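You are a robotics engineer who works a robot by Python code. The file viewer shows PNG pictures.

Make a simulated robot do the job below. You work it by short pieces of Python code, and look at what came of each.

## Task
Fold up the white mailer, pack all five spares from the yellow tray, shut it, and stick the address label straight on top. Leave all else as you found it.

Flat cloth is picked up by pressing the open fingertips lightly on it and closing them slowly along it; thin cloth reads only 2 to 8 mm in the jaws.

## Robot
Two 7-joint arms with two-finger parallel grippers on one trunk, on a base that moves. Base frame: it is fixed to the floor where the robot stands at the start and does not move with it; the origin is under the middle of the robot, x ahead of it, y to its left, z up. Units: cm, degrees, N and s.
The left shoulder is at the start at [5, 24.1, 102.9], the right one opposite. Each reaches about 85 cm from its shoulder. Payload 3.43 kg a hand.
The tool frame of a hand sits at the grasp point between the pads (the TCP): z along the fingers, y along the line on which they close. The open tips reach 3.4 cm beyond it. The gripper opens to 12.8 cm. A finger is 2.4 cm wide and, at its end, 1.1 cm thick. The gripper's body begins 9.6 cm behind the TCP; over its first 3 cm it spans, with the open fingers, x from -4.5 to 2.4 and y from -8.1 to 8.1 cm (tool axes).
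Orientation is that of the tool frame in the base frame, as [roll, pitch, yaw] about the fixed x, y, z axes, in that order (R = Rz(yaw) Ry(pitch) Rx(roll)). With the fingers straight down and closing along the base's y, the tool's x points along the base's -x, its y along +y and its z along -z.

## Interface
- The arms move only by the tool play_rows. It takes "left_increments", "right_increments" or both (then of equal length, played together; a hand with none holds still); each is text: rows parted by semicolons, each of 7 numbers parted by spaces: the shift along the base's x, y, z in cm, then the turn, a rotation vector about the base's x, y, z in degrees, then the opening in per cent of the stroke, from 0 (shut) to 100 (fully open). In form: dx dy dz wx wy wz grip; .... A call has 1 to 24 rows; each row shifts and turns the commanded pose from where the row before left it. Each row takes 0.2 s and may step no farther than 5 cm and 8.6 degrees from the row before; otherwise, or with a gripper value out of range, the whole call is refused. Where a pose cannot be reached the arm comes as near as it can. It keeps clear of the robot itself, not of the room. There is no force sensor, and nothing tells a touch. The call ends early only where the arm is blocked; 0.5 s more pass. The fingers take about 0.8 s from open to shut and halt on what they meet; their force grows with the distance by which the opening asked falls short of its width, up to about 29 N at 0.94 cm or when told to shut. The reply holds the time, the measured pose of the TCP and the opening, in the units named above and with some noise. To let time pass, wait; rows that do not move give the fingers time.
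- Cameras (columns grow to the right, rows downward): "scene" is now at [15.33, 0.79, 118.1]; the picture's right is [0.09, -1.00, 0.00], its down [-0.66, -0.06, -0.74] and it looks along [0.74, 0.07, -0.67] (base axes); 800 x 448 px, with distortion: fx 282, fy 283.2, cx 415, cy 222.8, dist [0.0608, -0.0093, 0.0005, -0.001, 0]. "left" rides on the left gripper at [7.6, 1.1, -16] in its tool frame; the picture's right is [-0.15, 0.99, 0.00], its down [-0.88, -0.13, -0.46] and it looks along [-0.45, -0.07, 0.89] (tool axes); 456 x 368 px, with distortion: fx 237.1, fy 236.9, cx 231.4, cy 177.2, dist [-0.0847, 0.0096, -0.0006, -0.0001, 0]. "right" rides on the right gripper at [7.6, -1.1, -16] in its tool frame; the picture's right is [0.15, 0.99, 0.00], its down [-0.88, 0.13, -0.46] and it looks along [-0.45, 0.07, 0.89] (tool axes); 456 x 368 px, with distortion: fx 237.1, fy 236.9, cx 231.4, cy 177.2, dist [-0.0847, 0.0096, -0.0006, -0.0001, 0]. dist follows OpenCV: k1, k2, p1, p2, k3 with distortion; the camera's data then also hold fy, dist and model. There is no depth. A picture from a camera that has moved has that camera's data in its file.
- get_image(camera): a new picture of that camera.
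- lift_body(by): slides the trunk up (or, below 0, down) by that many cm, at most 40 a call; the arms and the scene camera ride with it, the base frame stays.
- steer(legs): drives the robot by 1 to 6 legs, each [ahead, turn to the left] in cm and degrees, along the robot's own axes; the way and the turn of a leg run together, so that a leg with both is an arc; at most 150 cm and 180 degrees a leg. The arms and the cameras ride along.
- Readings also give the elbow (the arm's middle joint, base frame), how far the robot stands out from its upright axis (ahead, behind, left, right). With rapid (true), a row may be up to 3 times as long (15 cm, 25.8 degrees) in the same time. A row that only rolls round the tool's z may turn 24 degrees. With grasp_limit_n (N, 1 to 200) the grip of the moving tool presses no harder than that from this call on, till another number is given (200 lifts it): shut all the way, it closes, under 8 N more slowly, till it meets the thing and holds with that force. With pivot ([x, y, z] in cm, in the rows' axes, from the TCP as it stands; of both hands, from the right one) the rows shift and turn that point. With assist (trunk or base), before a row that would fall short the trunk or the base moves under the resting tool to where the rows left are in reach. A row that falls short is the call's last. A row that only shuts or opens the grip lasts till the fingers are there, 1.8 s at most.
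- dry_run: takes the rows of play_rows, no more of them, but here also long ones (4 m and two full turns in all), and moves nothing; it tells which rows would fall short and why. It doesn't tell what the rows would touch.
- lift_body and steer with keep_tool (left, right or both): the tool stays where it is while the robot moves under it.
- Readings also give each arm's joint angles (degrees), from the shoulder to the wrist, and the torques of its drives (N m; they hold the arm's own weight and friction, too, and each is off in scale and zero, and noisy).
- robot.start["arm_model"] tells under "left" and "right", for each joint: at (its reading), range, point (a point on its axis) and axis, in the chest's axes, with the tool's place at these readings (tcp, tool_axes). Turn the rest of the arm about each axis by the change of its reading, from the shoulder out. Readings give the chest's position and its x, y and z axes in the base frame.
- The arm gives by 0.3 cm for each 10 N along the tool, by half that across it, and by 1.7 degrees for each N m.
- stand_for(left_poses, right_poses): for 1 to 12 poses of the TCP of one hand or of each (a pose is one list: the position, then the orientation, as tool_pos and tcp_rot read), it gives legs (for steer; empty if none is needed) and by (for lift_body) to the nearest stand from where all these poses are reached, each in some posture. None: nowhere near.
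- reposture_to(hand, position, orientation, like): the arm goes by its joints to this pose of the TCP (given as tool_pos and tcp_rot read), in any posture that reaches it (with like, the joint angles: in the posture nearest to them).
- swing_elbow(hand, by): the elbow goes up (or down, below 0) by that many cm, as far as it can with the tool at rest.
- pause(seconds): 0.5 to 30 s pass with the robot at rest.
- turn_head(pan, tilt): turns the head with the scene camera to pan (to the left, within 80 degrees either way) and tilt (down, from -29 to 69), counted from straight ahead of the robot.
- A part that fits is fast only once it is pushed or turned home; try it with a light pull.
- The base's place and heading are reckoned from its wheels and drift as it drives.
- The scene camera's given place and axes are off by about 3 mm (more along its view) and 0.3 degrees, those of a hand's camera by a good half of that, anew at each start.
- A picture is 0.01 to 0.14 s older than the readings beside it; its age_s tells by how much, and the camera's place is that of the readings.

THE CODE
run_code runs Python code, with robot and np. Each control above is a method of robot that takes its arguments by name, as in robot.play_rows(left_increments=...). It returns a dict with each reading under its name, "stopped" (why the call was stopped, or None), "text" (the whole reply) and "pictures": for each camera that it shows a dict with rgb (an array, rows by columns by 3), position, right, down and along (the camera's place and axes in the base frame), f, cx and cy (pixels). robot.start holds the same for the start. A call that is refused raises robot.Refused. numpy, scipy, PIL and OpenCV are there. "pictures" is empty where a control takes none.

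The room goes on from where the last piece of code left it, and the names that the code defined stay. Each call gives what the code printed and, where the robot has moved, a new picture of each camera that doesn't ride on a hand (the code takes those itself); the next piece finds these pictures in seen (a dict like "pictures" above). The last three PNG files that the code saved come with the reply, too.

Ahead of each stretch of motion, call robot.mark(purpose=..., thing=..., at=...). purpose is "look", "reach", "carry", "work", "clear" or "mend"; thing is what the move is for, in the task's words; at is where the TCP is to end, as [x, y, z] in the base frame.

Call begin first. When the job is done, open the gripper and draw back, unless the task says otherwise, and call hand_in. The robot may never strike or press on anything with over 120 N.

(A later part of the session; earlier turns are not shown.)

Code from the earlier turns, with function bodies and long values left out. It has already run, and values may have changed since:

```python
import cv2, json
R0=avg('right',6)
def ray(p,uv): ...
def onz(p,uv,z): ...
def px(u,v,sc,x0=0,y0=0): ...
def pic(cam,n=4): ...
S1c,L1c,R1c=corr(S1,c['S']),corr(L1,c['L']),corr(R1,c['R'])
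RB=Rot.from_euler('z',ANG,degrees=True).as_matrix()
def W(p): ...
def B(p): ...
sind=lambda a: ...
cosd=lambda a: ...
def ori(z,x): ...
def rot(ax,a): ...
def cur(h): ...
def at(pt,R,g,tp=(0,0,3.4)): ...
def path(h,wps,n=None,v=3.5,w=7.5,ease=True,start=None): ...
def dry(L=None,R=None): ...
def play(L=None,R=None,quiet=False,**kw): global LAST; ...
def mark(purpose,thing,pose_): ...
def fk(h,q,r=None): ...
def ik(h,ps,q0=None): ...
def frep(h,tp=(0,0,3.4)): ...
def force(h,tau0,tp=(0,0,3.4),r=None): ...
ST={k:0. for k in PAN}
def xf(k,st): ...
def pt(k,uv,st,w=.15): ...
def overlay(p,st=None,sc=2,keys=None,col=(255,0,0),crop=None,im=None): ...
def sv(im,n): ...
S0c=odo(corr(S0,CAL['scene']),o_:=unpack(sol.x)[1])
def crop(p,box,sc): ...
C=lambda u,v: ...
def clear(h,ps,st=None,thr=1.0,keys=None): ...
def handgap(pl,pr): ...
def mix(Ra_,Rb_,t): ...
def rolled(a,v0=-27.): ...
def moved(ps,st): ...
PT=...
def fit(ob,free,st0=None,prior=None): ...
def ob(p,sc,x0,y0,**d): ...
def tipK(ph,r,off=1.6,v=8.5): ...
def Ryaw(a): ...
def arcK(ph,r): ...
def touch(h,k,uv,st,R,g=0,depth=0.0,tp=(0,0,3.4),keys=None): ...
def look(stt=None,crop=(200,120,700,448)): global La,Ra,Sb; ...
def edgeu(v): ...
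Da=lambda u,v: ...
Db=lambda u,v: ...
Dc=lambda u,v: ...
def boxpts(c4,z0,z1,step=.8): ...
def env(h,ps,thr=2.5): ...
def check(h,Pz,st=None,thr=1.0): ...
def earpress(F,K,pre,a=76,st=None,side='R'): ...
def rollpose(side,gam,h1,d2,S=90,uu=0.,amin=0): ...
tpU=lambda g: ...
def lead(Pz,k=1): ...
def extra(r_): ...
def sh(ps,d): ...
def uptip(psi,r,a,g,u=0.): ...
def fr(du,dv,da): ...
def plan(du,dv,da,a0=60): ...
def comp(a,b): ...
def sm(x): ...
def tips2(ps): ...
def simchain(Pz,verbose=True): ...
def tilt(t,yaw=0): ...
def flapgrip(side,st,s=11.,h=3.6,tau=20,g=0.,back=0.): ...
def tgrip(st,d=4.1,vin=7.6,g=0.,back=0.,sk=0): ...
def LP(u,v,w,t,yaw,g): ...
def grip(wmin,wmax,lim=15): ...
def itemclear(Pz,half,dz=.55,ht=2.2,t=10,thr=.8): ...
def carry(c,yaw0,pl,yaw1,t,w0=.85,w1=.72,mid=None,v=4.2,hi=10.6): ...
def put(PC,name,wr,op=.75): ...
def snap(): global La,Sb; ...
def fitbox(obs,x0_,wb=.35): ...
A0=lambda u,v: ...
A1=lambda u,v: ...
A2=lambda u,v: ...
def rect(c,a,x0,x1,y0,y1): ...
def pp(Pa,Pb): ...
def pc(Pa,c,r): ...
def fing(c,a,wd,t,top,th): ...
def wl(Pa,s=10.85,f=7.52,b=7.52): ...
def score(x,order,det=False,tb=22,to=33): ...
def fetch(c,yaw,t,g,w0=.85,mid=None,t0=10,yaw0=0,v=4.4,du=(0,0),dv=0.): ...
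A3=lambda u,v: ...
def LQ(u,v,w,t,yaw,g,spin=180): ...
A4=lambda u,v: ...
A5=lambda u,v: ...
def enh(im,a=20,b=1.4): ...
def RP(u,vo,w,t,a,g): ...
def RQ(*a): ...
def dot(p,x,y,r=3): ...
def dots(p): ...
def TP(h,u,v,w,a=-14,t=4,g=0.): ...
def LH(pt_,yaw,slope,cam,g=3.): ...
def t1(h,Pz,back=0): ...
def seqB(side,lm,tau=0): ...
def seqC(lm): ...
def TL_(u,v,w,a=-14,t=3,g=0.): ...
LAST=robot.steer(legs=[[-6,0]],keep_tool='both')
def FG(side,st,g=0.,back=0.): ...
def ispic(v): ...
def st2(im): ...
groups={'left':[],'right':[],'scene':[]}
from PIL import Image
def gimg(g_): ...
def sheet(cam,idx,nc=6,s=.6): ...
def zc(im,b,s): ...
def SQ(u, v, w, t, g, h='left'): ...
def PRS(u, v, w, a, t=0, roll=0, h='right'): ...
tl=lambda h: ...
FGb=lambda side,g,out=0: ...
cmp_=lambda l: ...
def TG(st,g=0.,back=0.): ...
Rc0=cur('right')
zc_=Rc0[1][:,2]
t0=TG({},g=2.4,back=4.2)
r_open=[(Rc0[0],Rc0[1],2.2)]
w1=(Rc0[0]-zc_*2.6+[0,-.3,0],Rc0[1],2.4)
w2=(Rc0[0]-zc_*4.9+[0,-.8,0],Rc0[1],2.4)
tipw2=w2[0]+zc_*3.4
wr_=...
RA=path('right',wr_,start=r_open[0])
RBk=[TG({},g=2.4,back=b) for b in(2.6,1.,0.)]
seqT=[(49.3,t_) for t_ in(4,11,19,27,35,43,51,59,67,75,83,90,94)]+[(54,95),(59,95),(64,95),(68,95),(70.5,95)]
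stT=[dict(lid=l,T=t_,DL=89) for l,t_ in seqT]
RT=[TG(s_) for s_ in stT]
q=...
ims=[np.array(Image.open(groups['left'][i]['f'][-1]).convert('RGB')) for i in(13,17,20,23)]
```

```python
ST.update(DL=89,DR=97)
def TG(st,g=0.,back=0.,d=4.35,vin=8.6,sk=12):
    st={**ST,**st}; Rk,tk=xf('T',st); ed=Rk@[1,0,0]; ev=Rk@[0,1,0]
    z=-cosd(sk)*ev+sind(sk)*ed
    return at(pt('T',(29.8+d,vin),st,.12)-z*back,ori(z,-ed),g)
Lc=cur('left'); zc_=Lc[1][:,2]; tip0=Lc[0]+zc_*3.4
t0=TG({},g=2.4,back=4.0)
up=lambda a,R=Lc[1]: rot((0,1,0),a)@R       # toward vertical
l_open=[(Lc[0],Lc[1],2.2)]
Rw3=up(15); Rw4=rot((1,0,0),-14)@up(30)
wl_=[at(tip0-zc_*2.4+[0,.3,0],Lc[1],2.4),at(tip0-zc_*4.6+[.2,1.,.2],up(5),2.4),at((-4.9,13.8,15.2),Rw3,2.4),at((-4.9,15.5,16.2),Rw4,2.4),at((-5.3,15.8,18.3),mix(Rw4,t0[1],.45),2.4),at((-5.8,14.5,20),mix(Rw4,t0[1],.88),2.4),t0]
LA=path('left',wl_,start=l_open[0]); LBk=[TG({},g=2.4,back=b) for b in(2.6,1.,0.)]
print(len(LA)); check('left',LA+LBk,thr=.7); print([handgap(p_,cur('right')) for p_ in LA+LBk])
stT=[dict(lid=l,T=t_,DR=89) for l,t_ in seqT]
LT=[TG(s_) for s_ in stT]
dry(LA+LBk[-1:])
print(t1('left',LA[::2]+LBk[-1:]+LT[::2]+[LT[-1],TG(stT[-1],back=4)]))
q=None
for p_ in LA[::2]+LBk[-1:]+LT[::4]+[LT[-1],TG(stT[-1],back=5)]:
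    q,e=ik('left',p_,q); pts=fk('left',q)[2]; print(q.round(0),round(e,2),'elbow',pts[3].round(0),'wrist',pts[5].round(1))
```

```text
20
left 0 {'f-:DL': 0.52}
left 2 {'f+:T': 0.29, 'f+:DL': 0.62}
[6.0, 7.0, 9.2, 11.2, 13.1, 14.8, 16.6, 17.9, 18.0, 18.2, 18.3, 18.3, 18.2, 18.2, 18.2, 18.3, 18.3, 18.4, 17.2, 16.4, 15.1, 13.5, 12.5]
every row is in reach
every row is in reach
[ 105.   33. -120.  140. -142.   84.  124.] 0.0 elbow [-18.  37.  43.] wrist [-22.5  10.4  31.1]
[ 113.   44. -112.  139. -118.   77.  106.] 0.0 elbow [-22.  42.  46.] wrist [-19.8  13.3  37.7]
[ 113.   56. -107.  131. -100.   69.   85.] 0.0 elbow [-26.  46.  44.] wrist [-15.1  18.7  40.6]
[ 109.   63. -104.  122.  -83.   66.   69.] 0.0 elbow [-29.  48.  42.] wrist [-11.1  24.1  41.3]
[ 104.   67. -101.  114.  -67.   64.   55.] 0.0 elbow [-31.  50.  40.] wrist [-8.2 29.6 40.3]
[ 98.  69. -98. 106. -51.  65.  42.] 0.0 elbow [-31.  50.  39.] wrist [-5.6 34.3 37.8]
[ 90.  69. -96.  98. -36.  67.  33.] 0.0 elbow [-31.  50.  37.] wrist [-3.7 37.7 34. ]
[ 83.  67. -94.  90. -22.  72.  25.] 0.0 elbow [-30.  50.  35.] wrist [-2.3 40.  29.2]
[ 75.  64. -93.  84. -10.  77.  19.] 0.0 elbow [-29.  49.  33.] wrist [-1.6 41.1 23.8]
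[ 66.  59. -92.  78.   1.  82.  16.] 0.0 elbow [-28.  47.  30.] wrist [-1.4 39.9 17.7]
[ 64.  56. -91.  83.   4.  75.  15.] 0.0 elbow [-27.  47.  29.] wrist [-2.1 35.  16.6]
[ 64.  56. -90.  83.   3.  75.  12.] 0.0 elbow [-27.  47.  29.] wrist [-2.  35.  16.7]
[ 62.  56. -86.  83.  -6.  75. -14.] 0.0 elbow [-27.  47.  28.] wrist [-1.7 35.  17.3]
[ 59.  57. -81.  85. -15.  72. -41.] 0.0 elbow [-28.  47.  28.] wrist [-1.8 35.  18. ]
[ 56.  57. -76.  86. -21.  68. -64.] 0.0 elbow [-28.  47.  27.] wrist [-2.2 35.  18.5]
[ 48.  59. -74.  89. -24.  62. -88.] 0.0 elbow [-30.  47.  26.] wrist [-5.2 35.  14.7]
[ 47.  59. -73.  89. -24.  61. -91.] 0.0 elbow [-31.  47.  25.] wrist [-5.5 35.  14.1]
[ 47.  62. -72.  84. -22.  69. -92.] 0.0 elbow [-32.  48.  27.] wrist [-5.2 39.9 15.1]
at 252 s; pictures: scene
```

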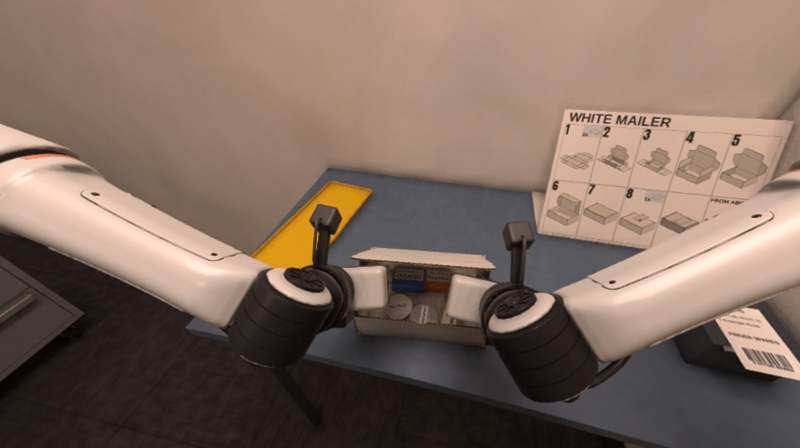

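```python
Rw3=up(12); Rw4=rot((1,0,0),-14)@up(28)
wl_=[at(tip0-zc_*2.4+[0,.4,0],Lc[1],2.4),at(tip0-zc_*4.7+[0,1.3,0],up(2.5),2.4),at((-5.1,14.2,15.0),Rw3,2.4),at((-4.9,15.7,16.2),Rw4,2.4),at((-5.3,15.8,18.3),mix(Rw4,t0[1],.45),2.4),at((-5.8,14.5,20),mix(Rw4,t0[1],.88),2.4),t0]
LA=path('left',wl_,start=l_open[0]); check('left',LA,thr=.7)
o=dry(l_open+LA)
if 'short' not in o['text']:
    mark('reach','tuck flap of the mailer',t0)
    play(L=l_open+LA); frep('left')
    Sb=pic('scene',4); La=pic('left',4); Ra=pic('right',4)
    sv(overlay(Sb,None,6,crop=(300,215,510,355)),'s.png'); sv(np.vstack([overlay(La,None,3,crop=(60,0,420,260)),overlay(Ra,None,3,crop=(0,60,360,260))]),'l.png')
```

```text
left 0 {'f-:DL': 0.58}
every row is in reach
left tcp [-4.76 15.97 19.4 ] err [0.31 0.13 0.01] rot err [-0.1  -0.14  0.  ] w 2.39 q [72.5, 56.8, -102.8, 76.9, 9.7, 82.9, 11.3] tau [10.81, 1.5, 6.54, 0.02, 0.8, 0.53, 0.14]
right tcp [ -4.3  -10.08  13.53] err [-0.02  0.1  -0.05] rot err [-0.11  0.59  0.06] w 0.22 q [107.9, 20.6, -121.0, 132.3, -136.6, 81.8, 130.2] tau [10.78, 0.49, 5.25, -1.1, -1.17, 0.56, 0.04]
left pt [-5.37 12.54 20.05] err [0.22 0.03 0.18] roterr [-0.19 -0.02  0.18] w 2.39 tau [10.81, 1.5, 6.54, 0.02, 0.8, 0.53]
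at 257 s; pictures: scene, s.png, l.png
```

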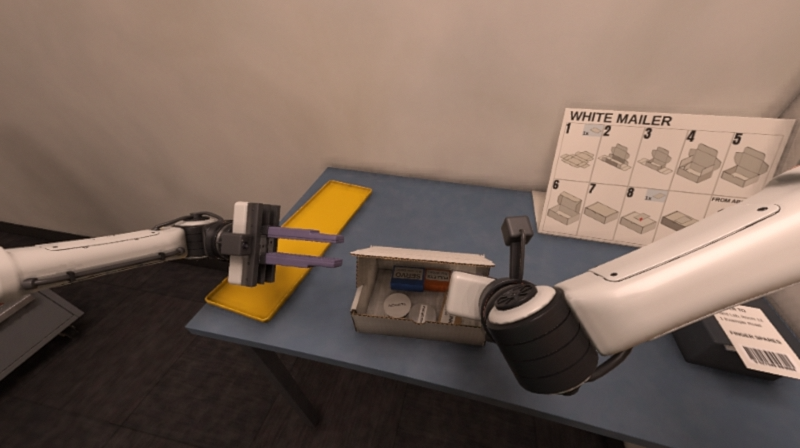

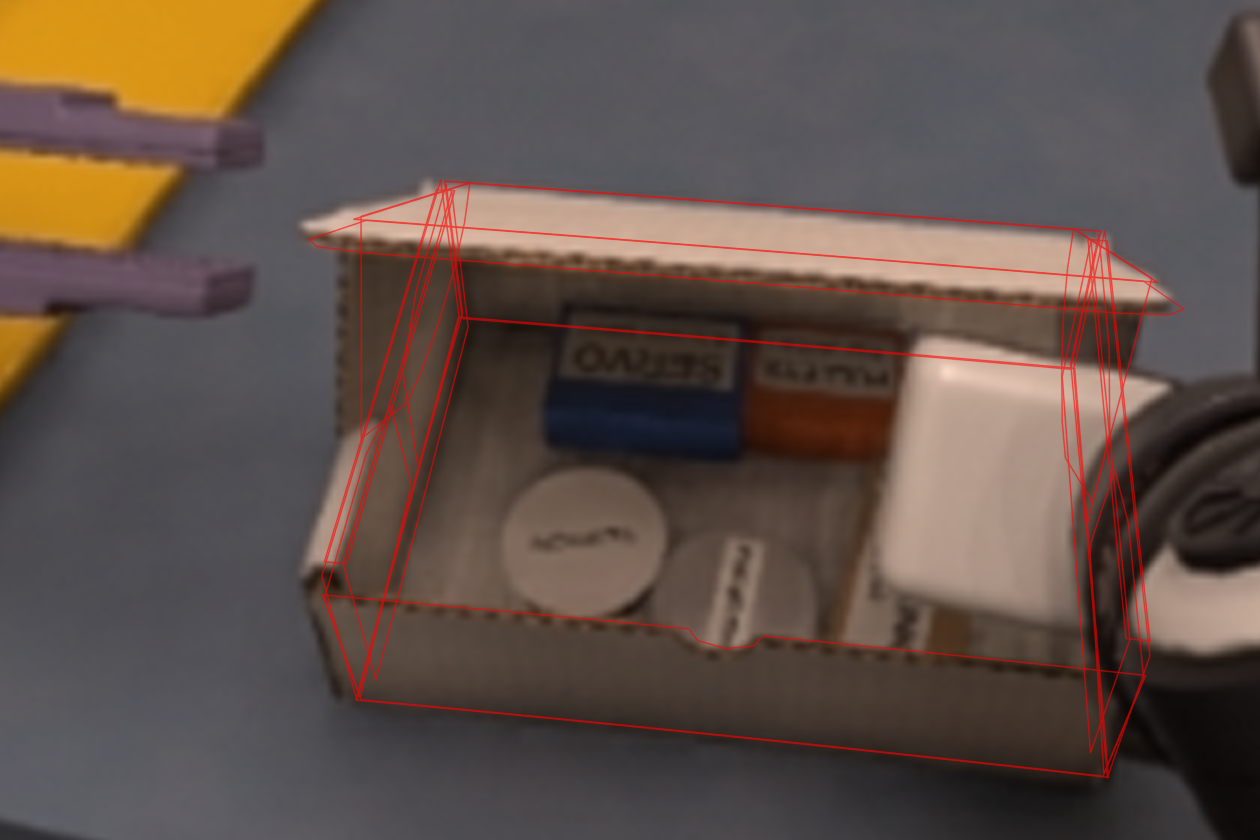

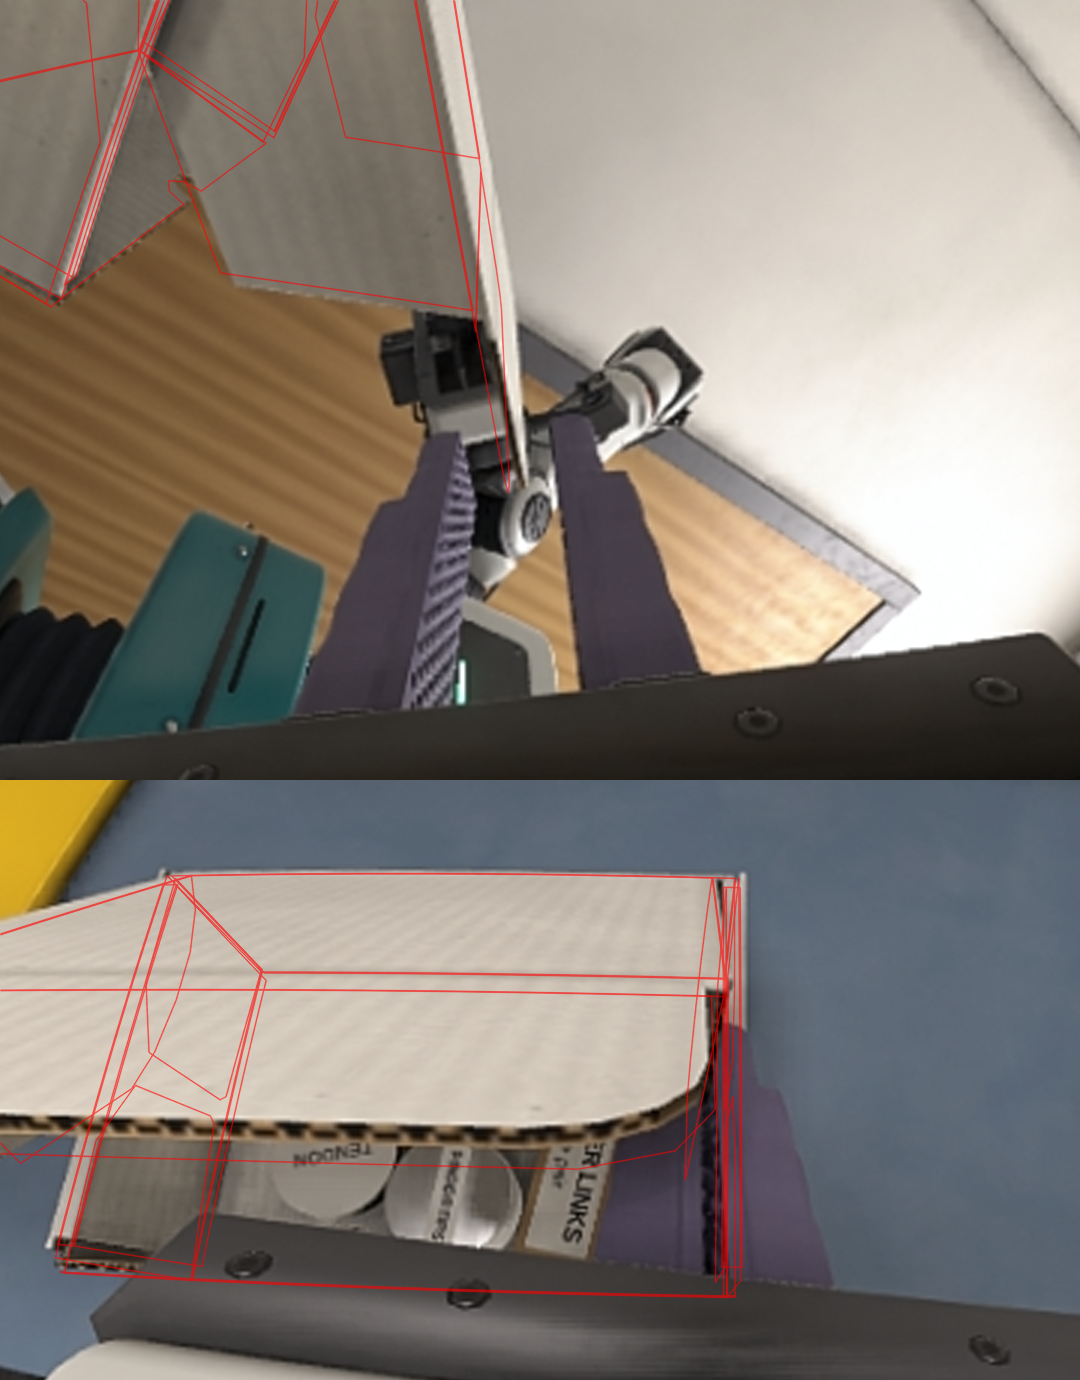

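```python
sv(crop(La,(60,60,290,200),6),'l.png'); sv(crop(Sb,(330,230,420,340),10),'s.png'); sv(crop(Ra,(0,80,256,250),5),'r.png')
```

```text
at 257 s; pictures: l.png, s.png, r.png
```

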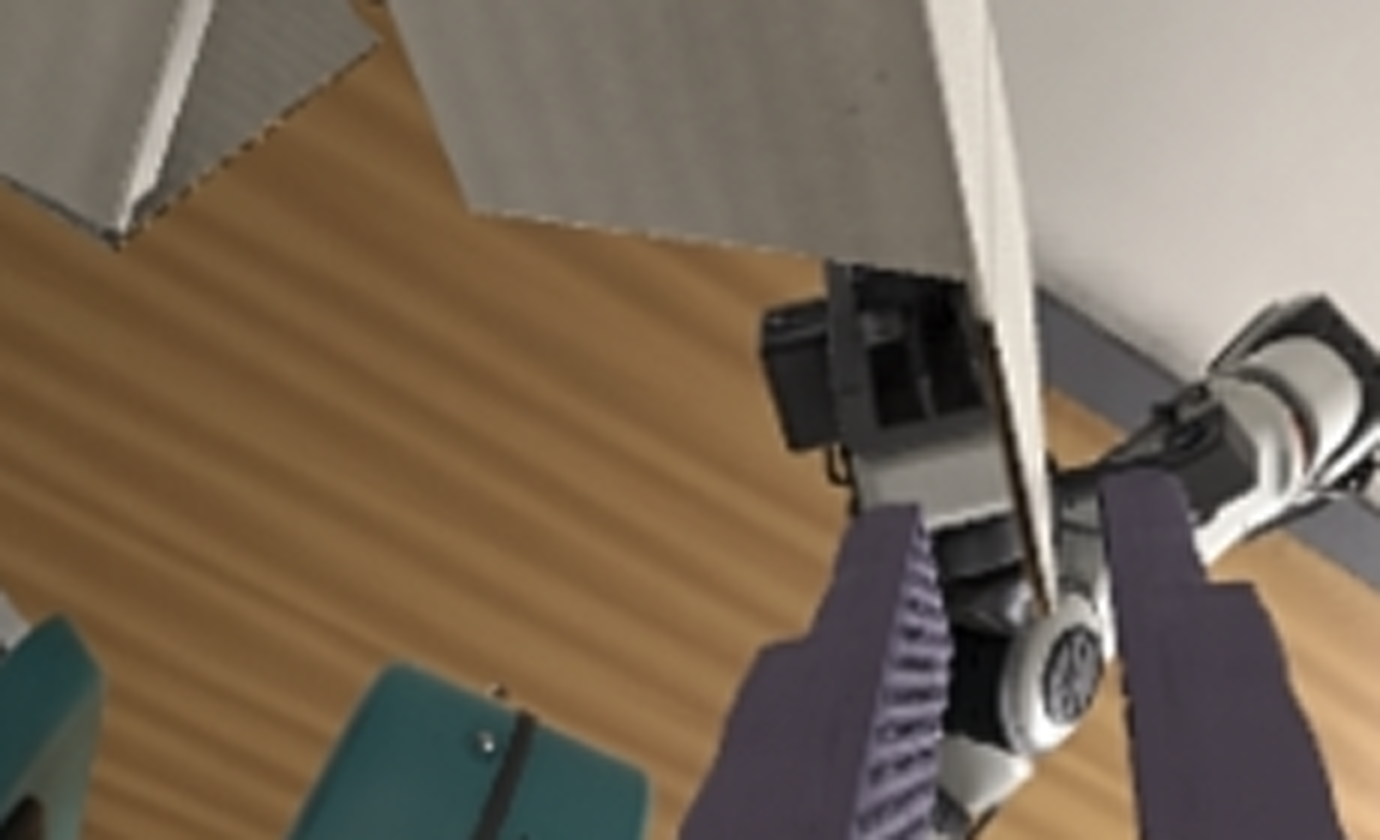

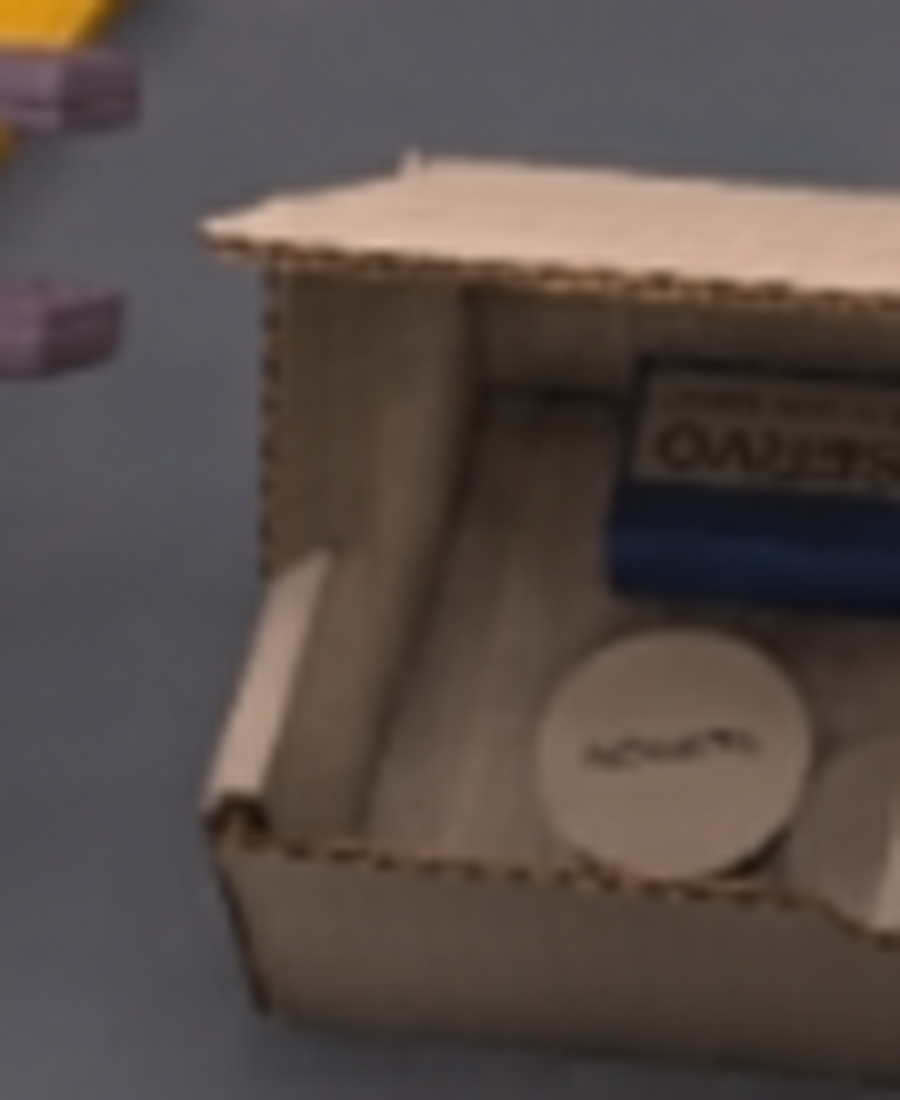

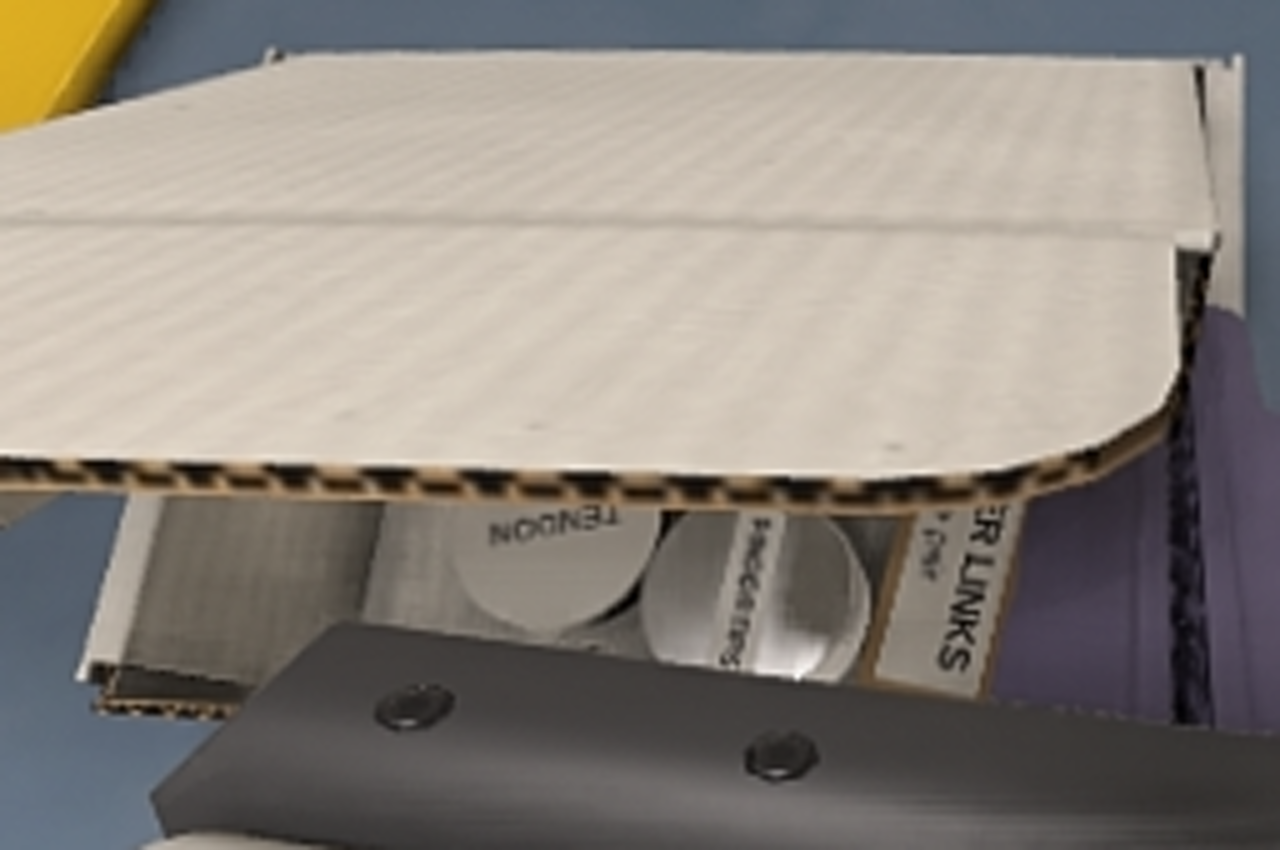

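```python
def onv(p,uv,v):
    o,d=ray(p,uv); o=B(o); d=RB.T@d; return o+d*(v-o[1])/d[1]
S_={}
for nm,uv,v in[('dLf',(472,210),10.95),('djoin',(965,281),10.85),('shoulder',(985,318),10.7),('Ttip',(1047,610),10.2),('Ftop',(119,240),11.65),('wall in front',(160,185),10.95),('lid edge back',(925,0),10.8),('F top mid',(378,42),1.2)]:
    S_[nm]=onv(La,px(*uv,6,60,60),v); print(nm,S_[nm].round(2))
o1=ob(La,6,60,60,dLf=(472,210),shL=(985,314),fL=(119,240))+ob(Ra,5,0,80,shR=(1215,241),nR=(1195,65),fL=(97,708),tR=(900,497))+ob(Sb,10,330,230,fL=(220,842),tL=(262,252))
d_,st_=fit(o1,['du','dv','F','K','lid','T','DL'])
for nm in('dLf','shL','fL'): print(nm,pt(*PT[nm],st_))
print('hinge',pt('lid',(15,10),st_),'T35',pt('T',(35,10.25),st_),pt('T',(36.2,9.7),st_))
print(onv(La,px(1047,610,6,60,60),9.7),onv(La,px(1047,610,6,60,60),9.2))
```

```text
dLf [-5.32 10.95 11.31]
djoin [-2.58 10.85 17.41]
shoulder [-2.94 10.7  17.98]
Ttip [-6.89 10.2  21.85]
Ftop [-7.88 11.65  7.53]
wall in front [-7.25 10.95  7.6 ]
lid edge back [ 0.22 10.8  15.  ]
F top mid [-7.97  1.2   7.51]
{'du': -0.01, 'dv': 0.16, 'F': 86.28, 'K': 89.36, 'lid': 45.93, 'T': 2.33, 'DL': 89.15} res cm [0.01 0.1  0.3  0.19 0.39 0.06 0.29 0.32 0.41]
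dLf [-5.38 10.88 11.29]
shL [-2.82 10.81 17.86]
fL [-8.1  11.71  7.36]
hinge [ 7.7  10.16  7.45] T35 [-6.66 10.41 21.37] [-7.54  9.86 22.17]
[-7.17  9.7  22.07] [-7.44  9.2  22.28]
at 257 s; pictures: none, as the robot has not moved
```

```python
ST.update(F=86,K=89.3,lid=46.1,T=0,DL=89,DR=97)
oL=np.array([-.18,.12,-.15])
LBk=[sh(TG({},g=2.2,back=b),oL) for b in(2.8,1.2,0.)]+[sh(TG({},g=0.),oL)]
print(pt('T',(29.8,10),ST,.12))
mark('reach','tuck flap of the mailer',LBk[-1])
play(L=LBk); frep('left')
# plan the right hand's way onto the lid
Rc0=cur('right'); zc_=Rc0[1][:,2]; tip0=Rc0[0]+zc_*3.4
Rvb=SQ(0,0,0,0,0)[1]
def RL(st,s=5.5,v=-2.,off=0.,g=0.):
    st={**ST,**st}; x=pt('lid',(15+s,v),st,-.06)
    return at(x+[1.15,0,off],Rvb,g)
upR=lambda a: mix(Rc0[1],Rvb,a/46)
r_open=[(Rc0[0],Rc0[1],2.2)]
wr_=[at(tip0-zc_*2.4+[0,-.4,0],Rc0[1],2.4),at(tip0-zc_*4.7+[0,-1.3,0],upR(2.5),2.4),at((-5.1,-14.3,15.0),upR(11),2.4),at((-2.8,-14.7,16),upR(26),1.6),at((2,-13.8,16.3),upR(40),0.),at((4.6,-8.5,15.2),Rvb,0.),RL({},off=1.6),RL({},off=.5)]
RA=path('right',wr_,start=r_open[0]); print(len(RA)); check('right',RA,dict(DR=89),thr=.7); print([handgap(cur('left'),p_) for p_ in RA]); dry(R=r_open+RA)
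q=None
for p_ in RA[::2]:
    q,e=ik('right',p_,q); pts=fk('right',q)[2]; print(q.round(0),round(e,2),'elbow',pts[3].round(0),'wrist',pts[5].round(1))
La=pic('left',3); sv(overlay(La,None,4,crop=(60,0,360,220)),'l.png')
```

```text
[-2.8  10.   17.86]
left tcp [-5.45 12.17 20.25] err [ 0.12  0.13 -0.02] rot err [ 0.26  0.15 -0.03] w 0.19 q [72.9, 56.3, -102.1, 83.7, 9.9, 75.5, 13.4] tau [12.08, 1.06, 6.92, 0.47, 1.03, 0.71, 0.13]
right tcp [ -4.29 -10.08  13.54] err [-0.    0.11 -0.04] rot err [-0.12  0.49 -0.04] w 0.22 q [107.9, 20.5, -121.0, 132.3, -136.6, 81.9, 130.2] tau [10.97, -0.15, 4.76, -0.89, -0.82, 0.54, 0.08]
left pt [-6.05  8.8  20.75] err [ 0.02  0.08 -0.02] roterr [ 0.23  0.12 -0.11] w 0.19 tau [12.08, 1.06, 6.92, 0.47, 1.03, 0.71]
12
right 0 {'f+:DR': 0.57}
right 11 {'f+:lid': 0.39, 'f-:lid': 0.39}
[13.3, 15.5, 17.8, 18.1, 18.0, 17.7, 17.4, 16.3, 13.7, 10.8, 8.5, 7.6]
every row is in reach
[ 109.   21. -119.  135. -135.   84.  131.] 0.0 elbow [-15. -36.  45.] wrist [-22.5 -10.4  31.1]
[ 115.   34. -114.  139. -119.   78.  115.] 0.0 elbow [-19. -42.  47.] wrist [-21.1 -14.3  36.7]
[ 114.   38. -108.  124.  -98.   75.   90.] 0.01 elbow [-19. -44.  47.] wrist [-13.4 -15.   40.9]
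[ 109.   31. -103.   97.  -81.   81.   67.] 0.01 elbow [-17. -40.  45.] wrist [ -2.2 -14.2  43. ]
[ 104.   16. -101.   74.  -75.   86.   57.] 0.0 elbow [-14. -33.  44.] wrist [ 4.4 -8.9 42.3]
[ 101.    4. -102.   62.  -75.   86.   58.] 0.0 elbow [-13. -26.  42.] wrist [ 5.1 -2.1 40.4]
at 259 s; pictures: scene, l.png
```

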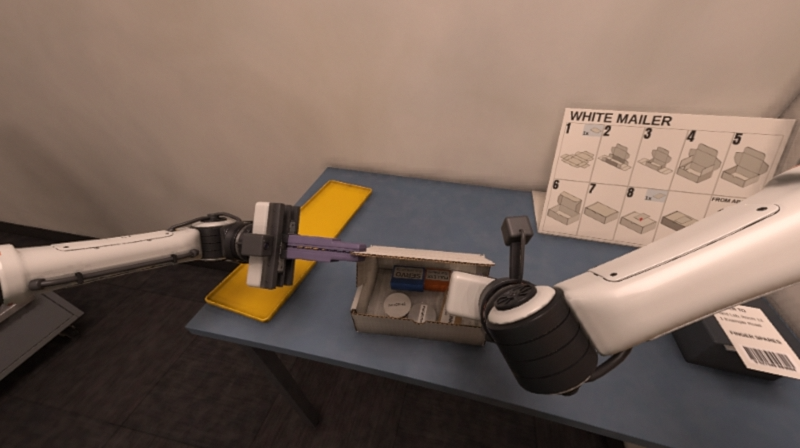

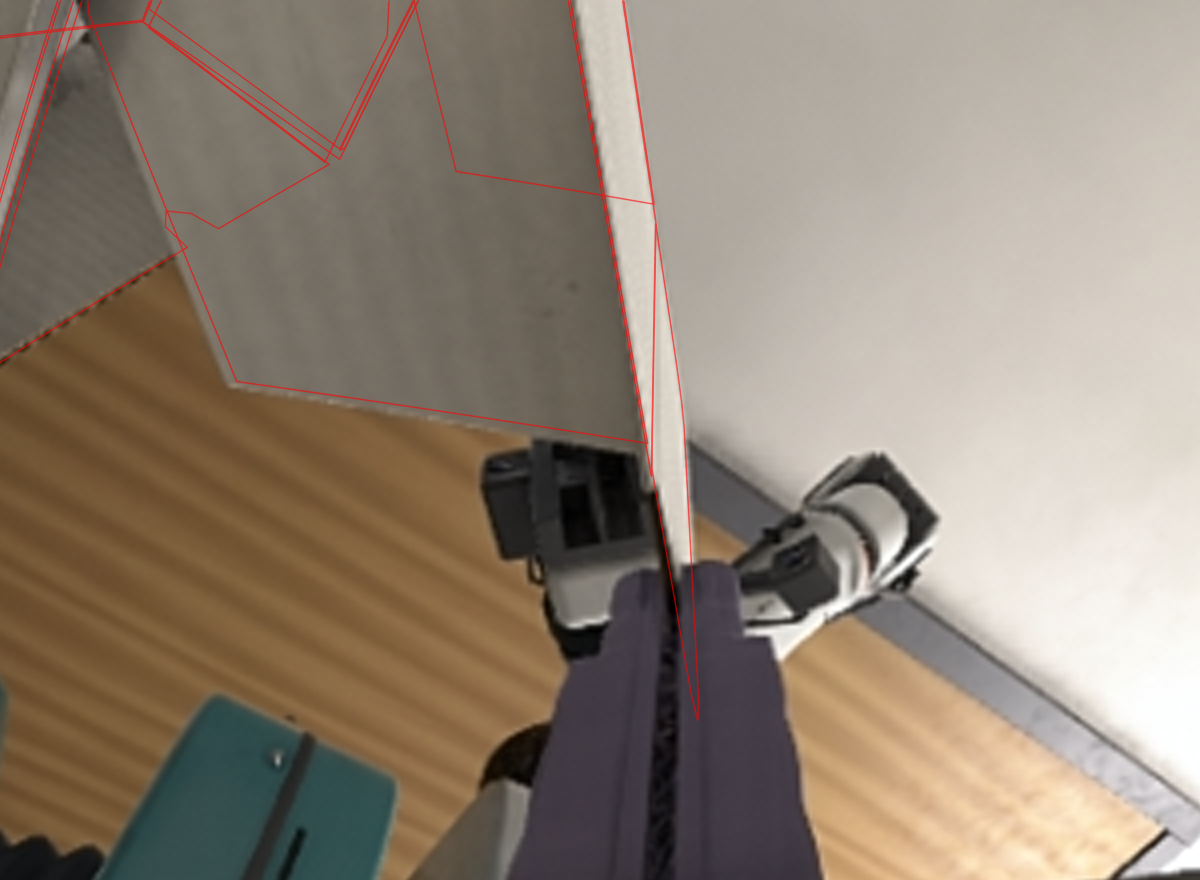

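```python
RA=path('right',wr_,start=r_open[0],n=15); check('right',RA,dict(DR=89),thr=.55)
mark('reach','lid of the mailer (hold it down)',RA[-1])
play(R=r_open+RA); ST.update(DR=89); frep('right'); frep('left')
tauR0=np.array(LAST['right_joint torques']); tauL0=np.array(LAST['left_joint torques'])
Sb=pic('scene',4); La=pic('left',2); Ra=pic('right',3)
sv(overlay(Sb,None,6,crop=(320,200,530,355)),'s.png'); sv(np.vstack([overlay(La,None,3,crop=(60,0,420,200)),overlay(Ra,None,3,crop=(60,0,420,230))]),'l.png')
```

```text
right 0 {'f+:DR': 0.49}
right 14 {'f+:lid': 0.39, 'f-:lid': 0.39}
left tcp [-5.39 12.03 20.47] err [ 0.19 -0.02  0.2 ] rot err [ 0.28 -0.06  0.1 ] w 0.19 q [72.9, 56.2, -102.1, 83.6, 9.9, 75.4, 13.2] tau [10.21, 1.27, 5.98, 0.12, 0.56, 0.29, 0.18]
right tcp [ 4.78 -2.01 15.22] err [-0.32 -0.01 -0.14] rot err [ 0.   -0.1   0.04] w 0.0 q [102.3, 3.3, -107.3, 63.5, -71.5, 81.0, 57.5] tau [15.07, 1.27, 5.3, -1.92, -0.1, -0.09, 0.0]
right pt [ 5.06 -2.11 11.96] err [-0.04 -0.11 -0.  ] roterr [ 0.09 -0.14 -0.02] w 0.0 tau [15.07, 1.27, 5.3, -1.92, -0.1, -0.09]
left pt [-6.11  8.66 20.87] err [-0.04 -0.06  0.1 ] roterr [ 0.24 -0.01  0.07] w 0.19 tau [10.21, 1.27, 5.98, 0.12, 0.56, 0.29]
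at 263 s; pictures: scene, s.png, l.png
```

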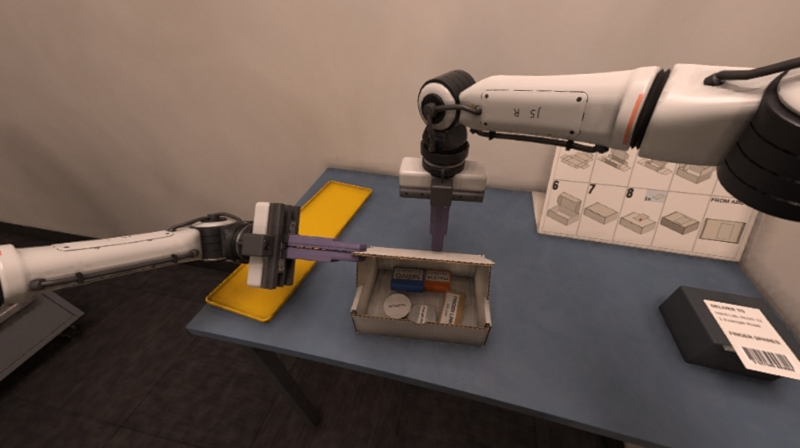

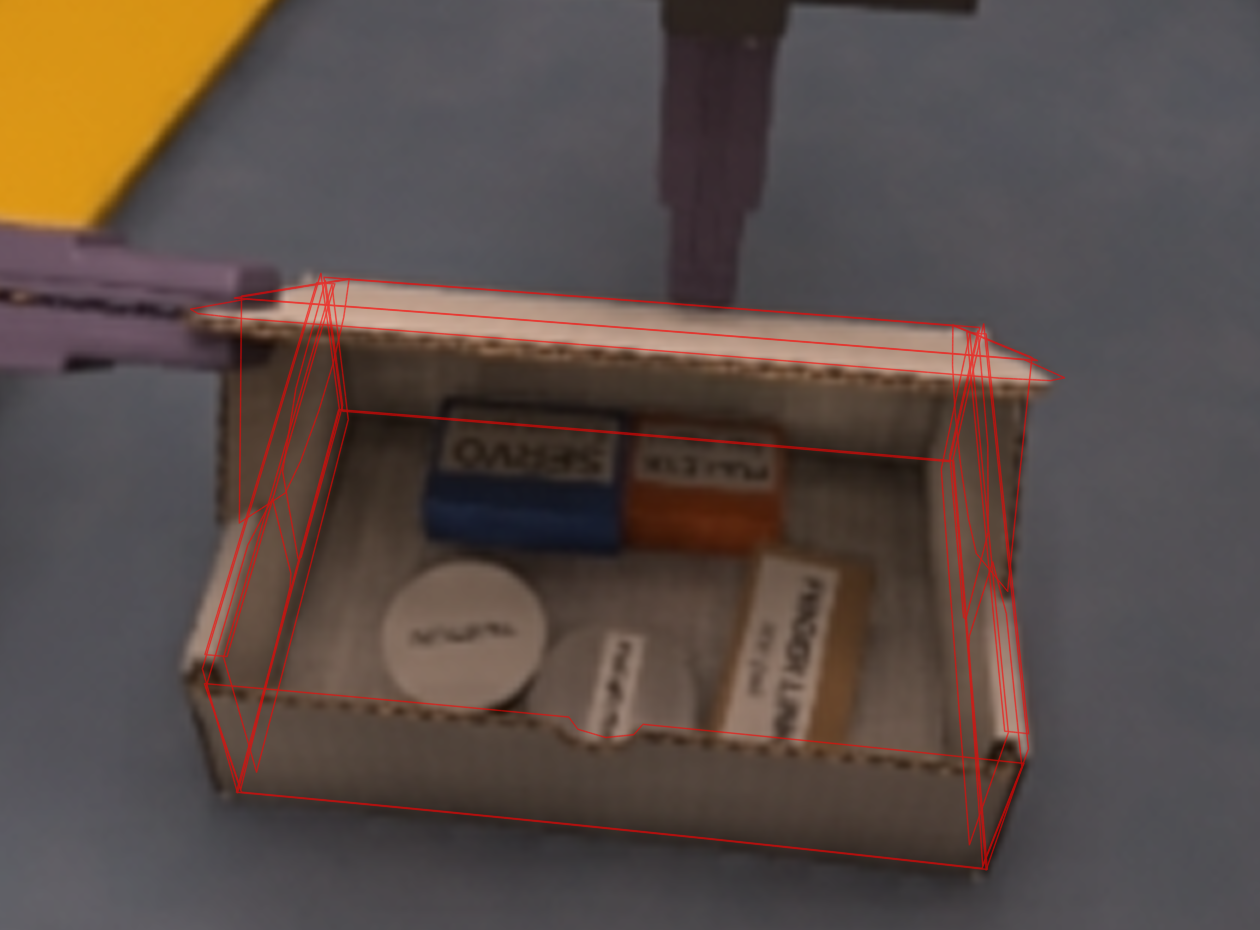

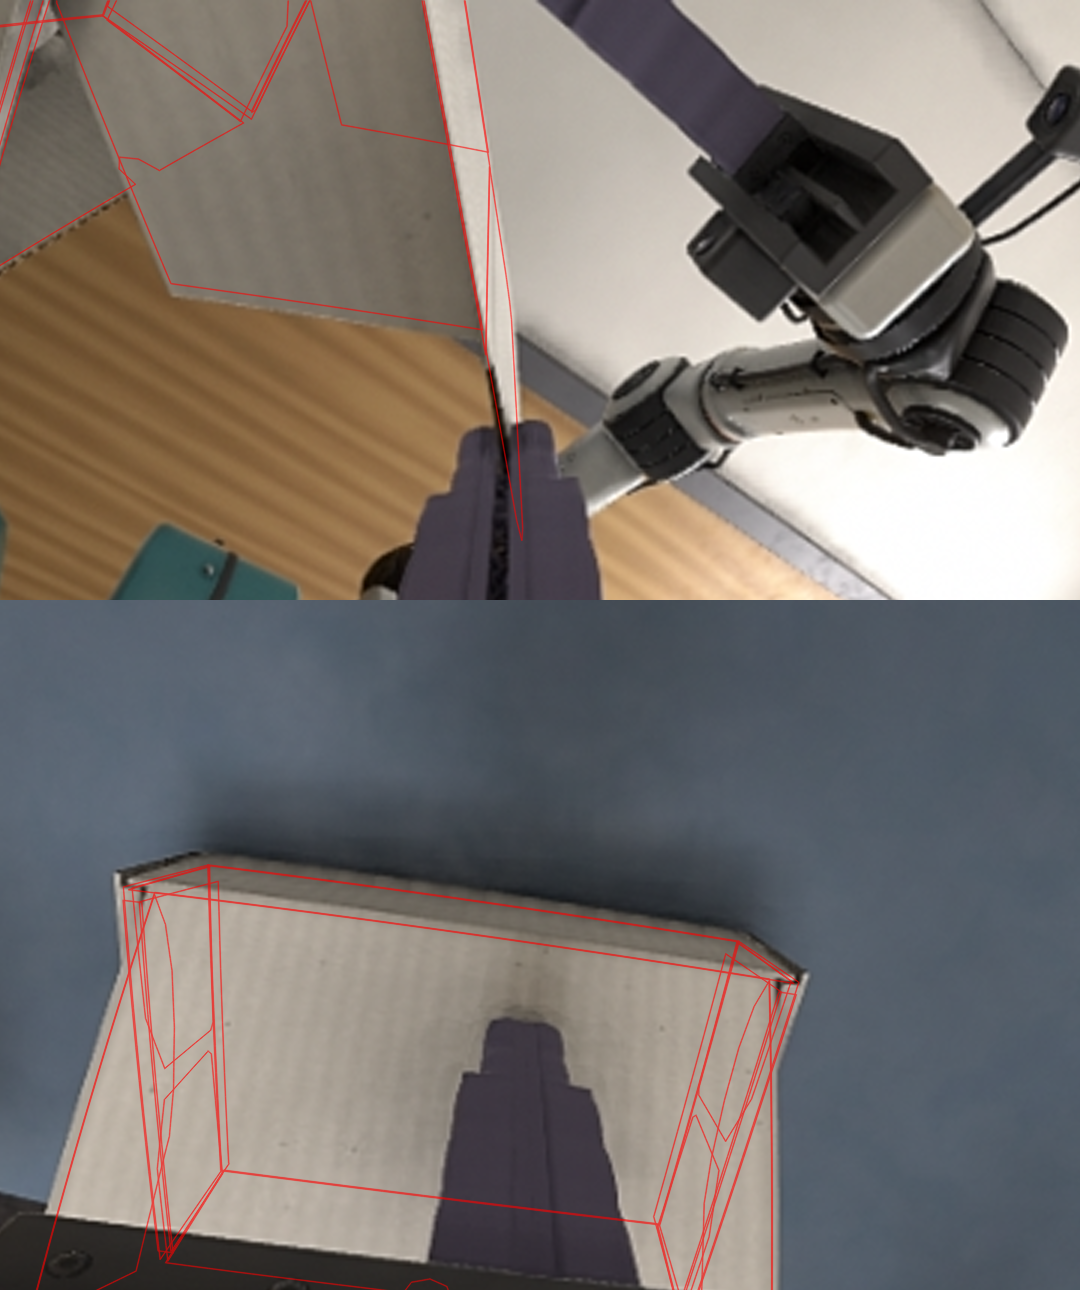

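```python
seqT=[(46.1,3),(46.1,10),(46.1,18),(46.1,26),(46.1,34),(46.1,42),(46.1,50),(46.1,58),(46.5,66),(47.5,73),(49,80),(51,86),(54,91),(58,93.5),(61,94),(62,94)]
stT=[dict(lid=l,T=t_) for l,t_ in seqT]
LT=[sh(TG(s_),oL) for s_ in stT]; RT=[RL(s_,off=(.1 if i==0 else -.1)) for i,s_ in enumerate(stT)]
for s_,p_ in zip(stT,LT):
    c_={k:v for k,v in {**clear('left',p_,s_,.6),**env('left',p_)}.items() if ':T' not in k}
    if c_: print(s_,c_)
print(min(handgap(a,b) for a,b in zip(LT,RT))); o=dry(LT,RT)
if 'short' not in o['text']:
    mark('work','tuck flap of the mailer',LT[-1])
    play(LT,RT); ST.update(lid=62,T=94); frep('left'); frep('right'); print('FL',force('left',tauL0),'FR',force('right',tauR0))
    Sb=pic('scene',4); La=pic('left',4); Ra=pic('right',2)
    sv(crop(Sb,(320,220,530,355),6),'s.png'); sv(overlay(La,None,4,crop=(80,0,380,230)),'o.png'); sv(crop(La,(80,0,380,230),4),'l.png')
```

```text
{'lid': 54, 'T': 91} {'f-:DL': 0.39}
{'lid': 58, 'T': 93.5} {'f-:DL': 0.28}
{'lid': 61, 'T': 94} {'f-:DL': 0.27}
{'lid': 62, 'T': 94} {'f-:DL': 0.27}
7.5
every row is in reach
left tcp [-6.75 11.88 11.3 ] err [ 0.19 -0.17  0.18] rot err [-0.04  0.36 -0.27] w 0.19 q [58.0, 59.5, -85.2, 88.3, -16.7, 62.4, -85.1] tau [9.51, 4.05, 6.24, 0.89, 0.45, -0.15, 0.1]
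right tcp [ 4.   -2.03 13.56] err [-0.15 -0.03 -0.01] rot err [ 0.1  -0.1   0.04] w 0.0 q [101.8, 3.9, -109.5, 66.6, -71.5, 77.9, 59.4] tau [14.31, 0.69, 5.21, -2.48, 0.13, 0.16, -0.06]
left pt [-7.08  8.62 10.48] err [ 0.16 -0.1   0.01] roterr [-0.08  0.24 -0.21] w 0.19 tau [9.51, 4.05, 6.24, 0.89, 0.45, -0.15]
right pt [ 4.05 -1.96 10.21] err [-0.1   0.04  0.04] roterr [ 0.14 -0.16  0.05] w 0.0 tau [14.31, 0.69, 5.21, -2.48, 0.13, 0.16]
FL [ 0.19 -3.73 -0.06] FR [0.71 0.01 0.79]
at 266 s; pictures: scene, s.png, o.png, l.png
```

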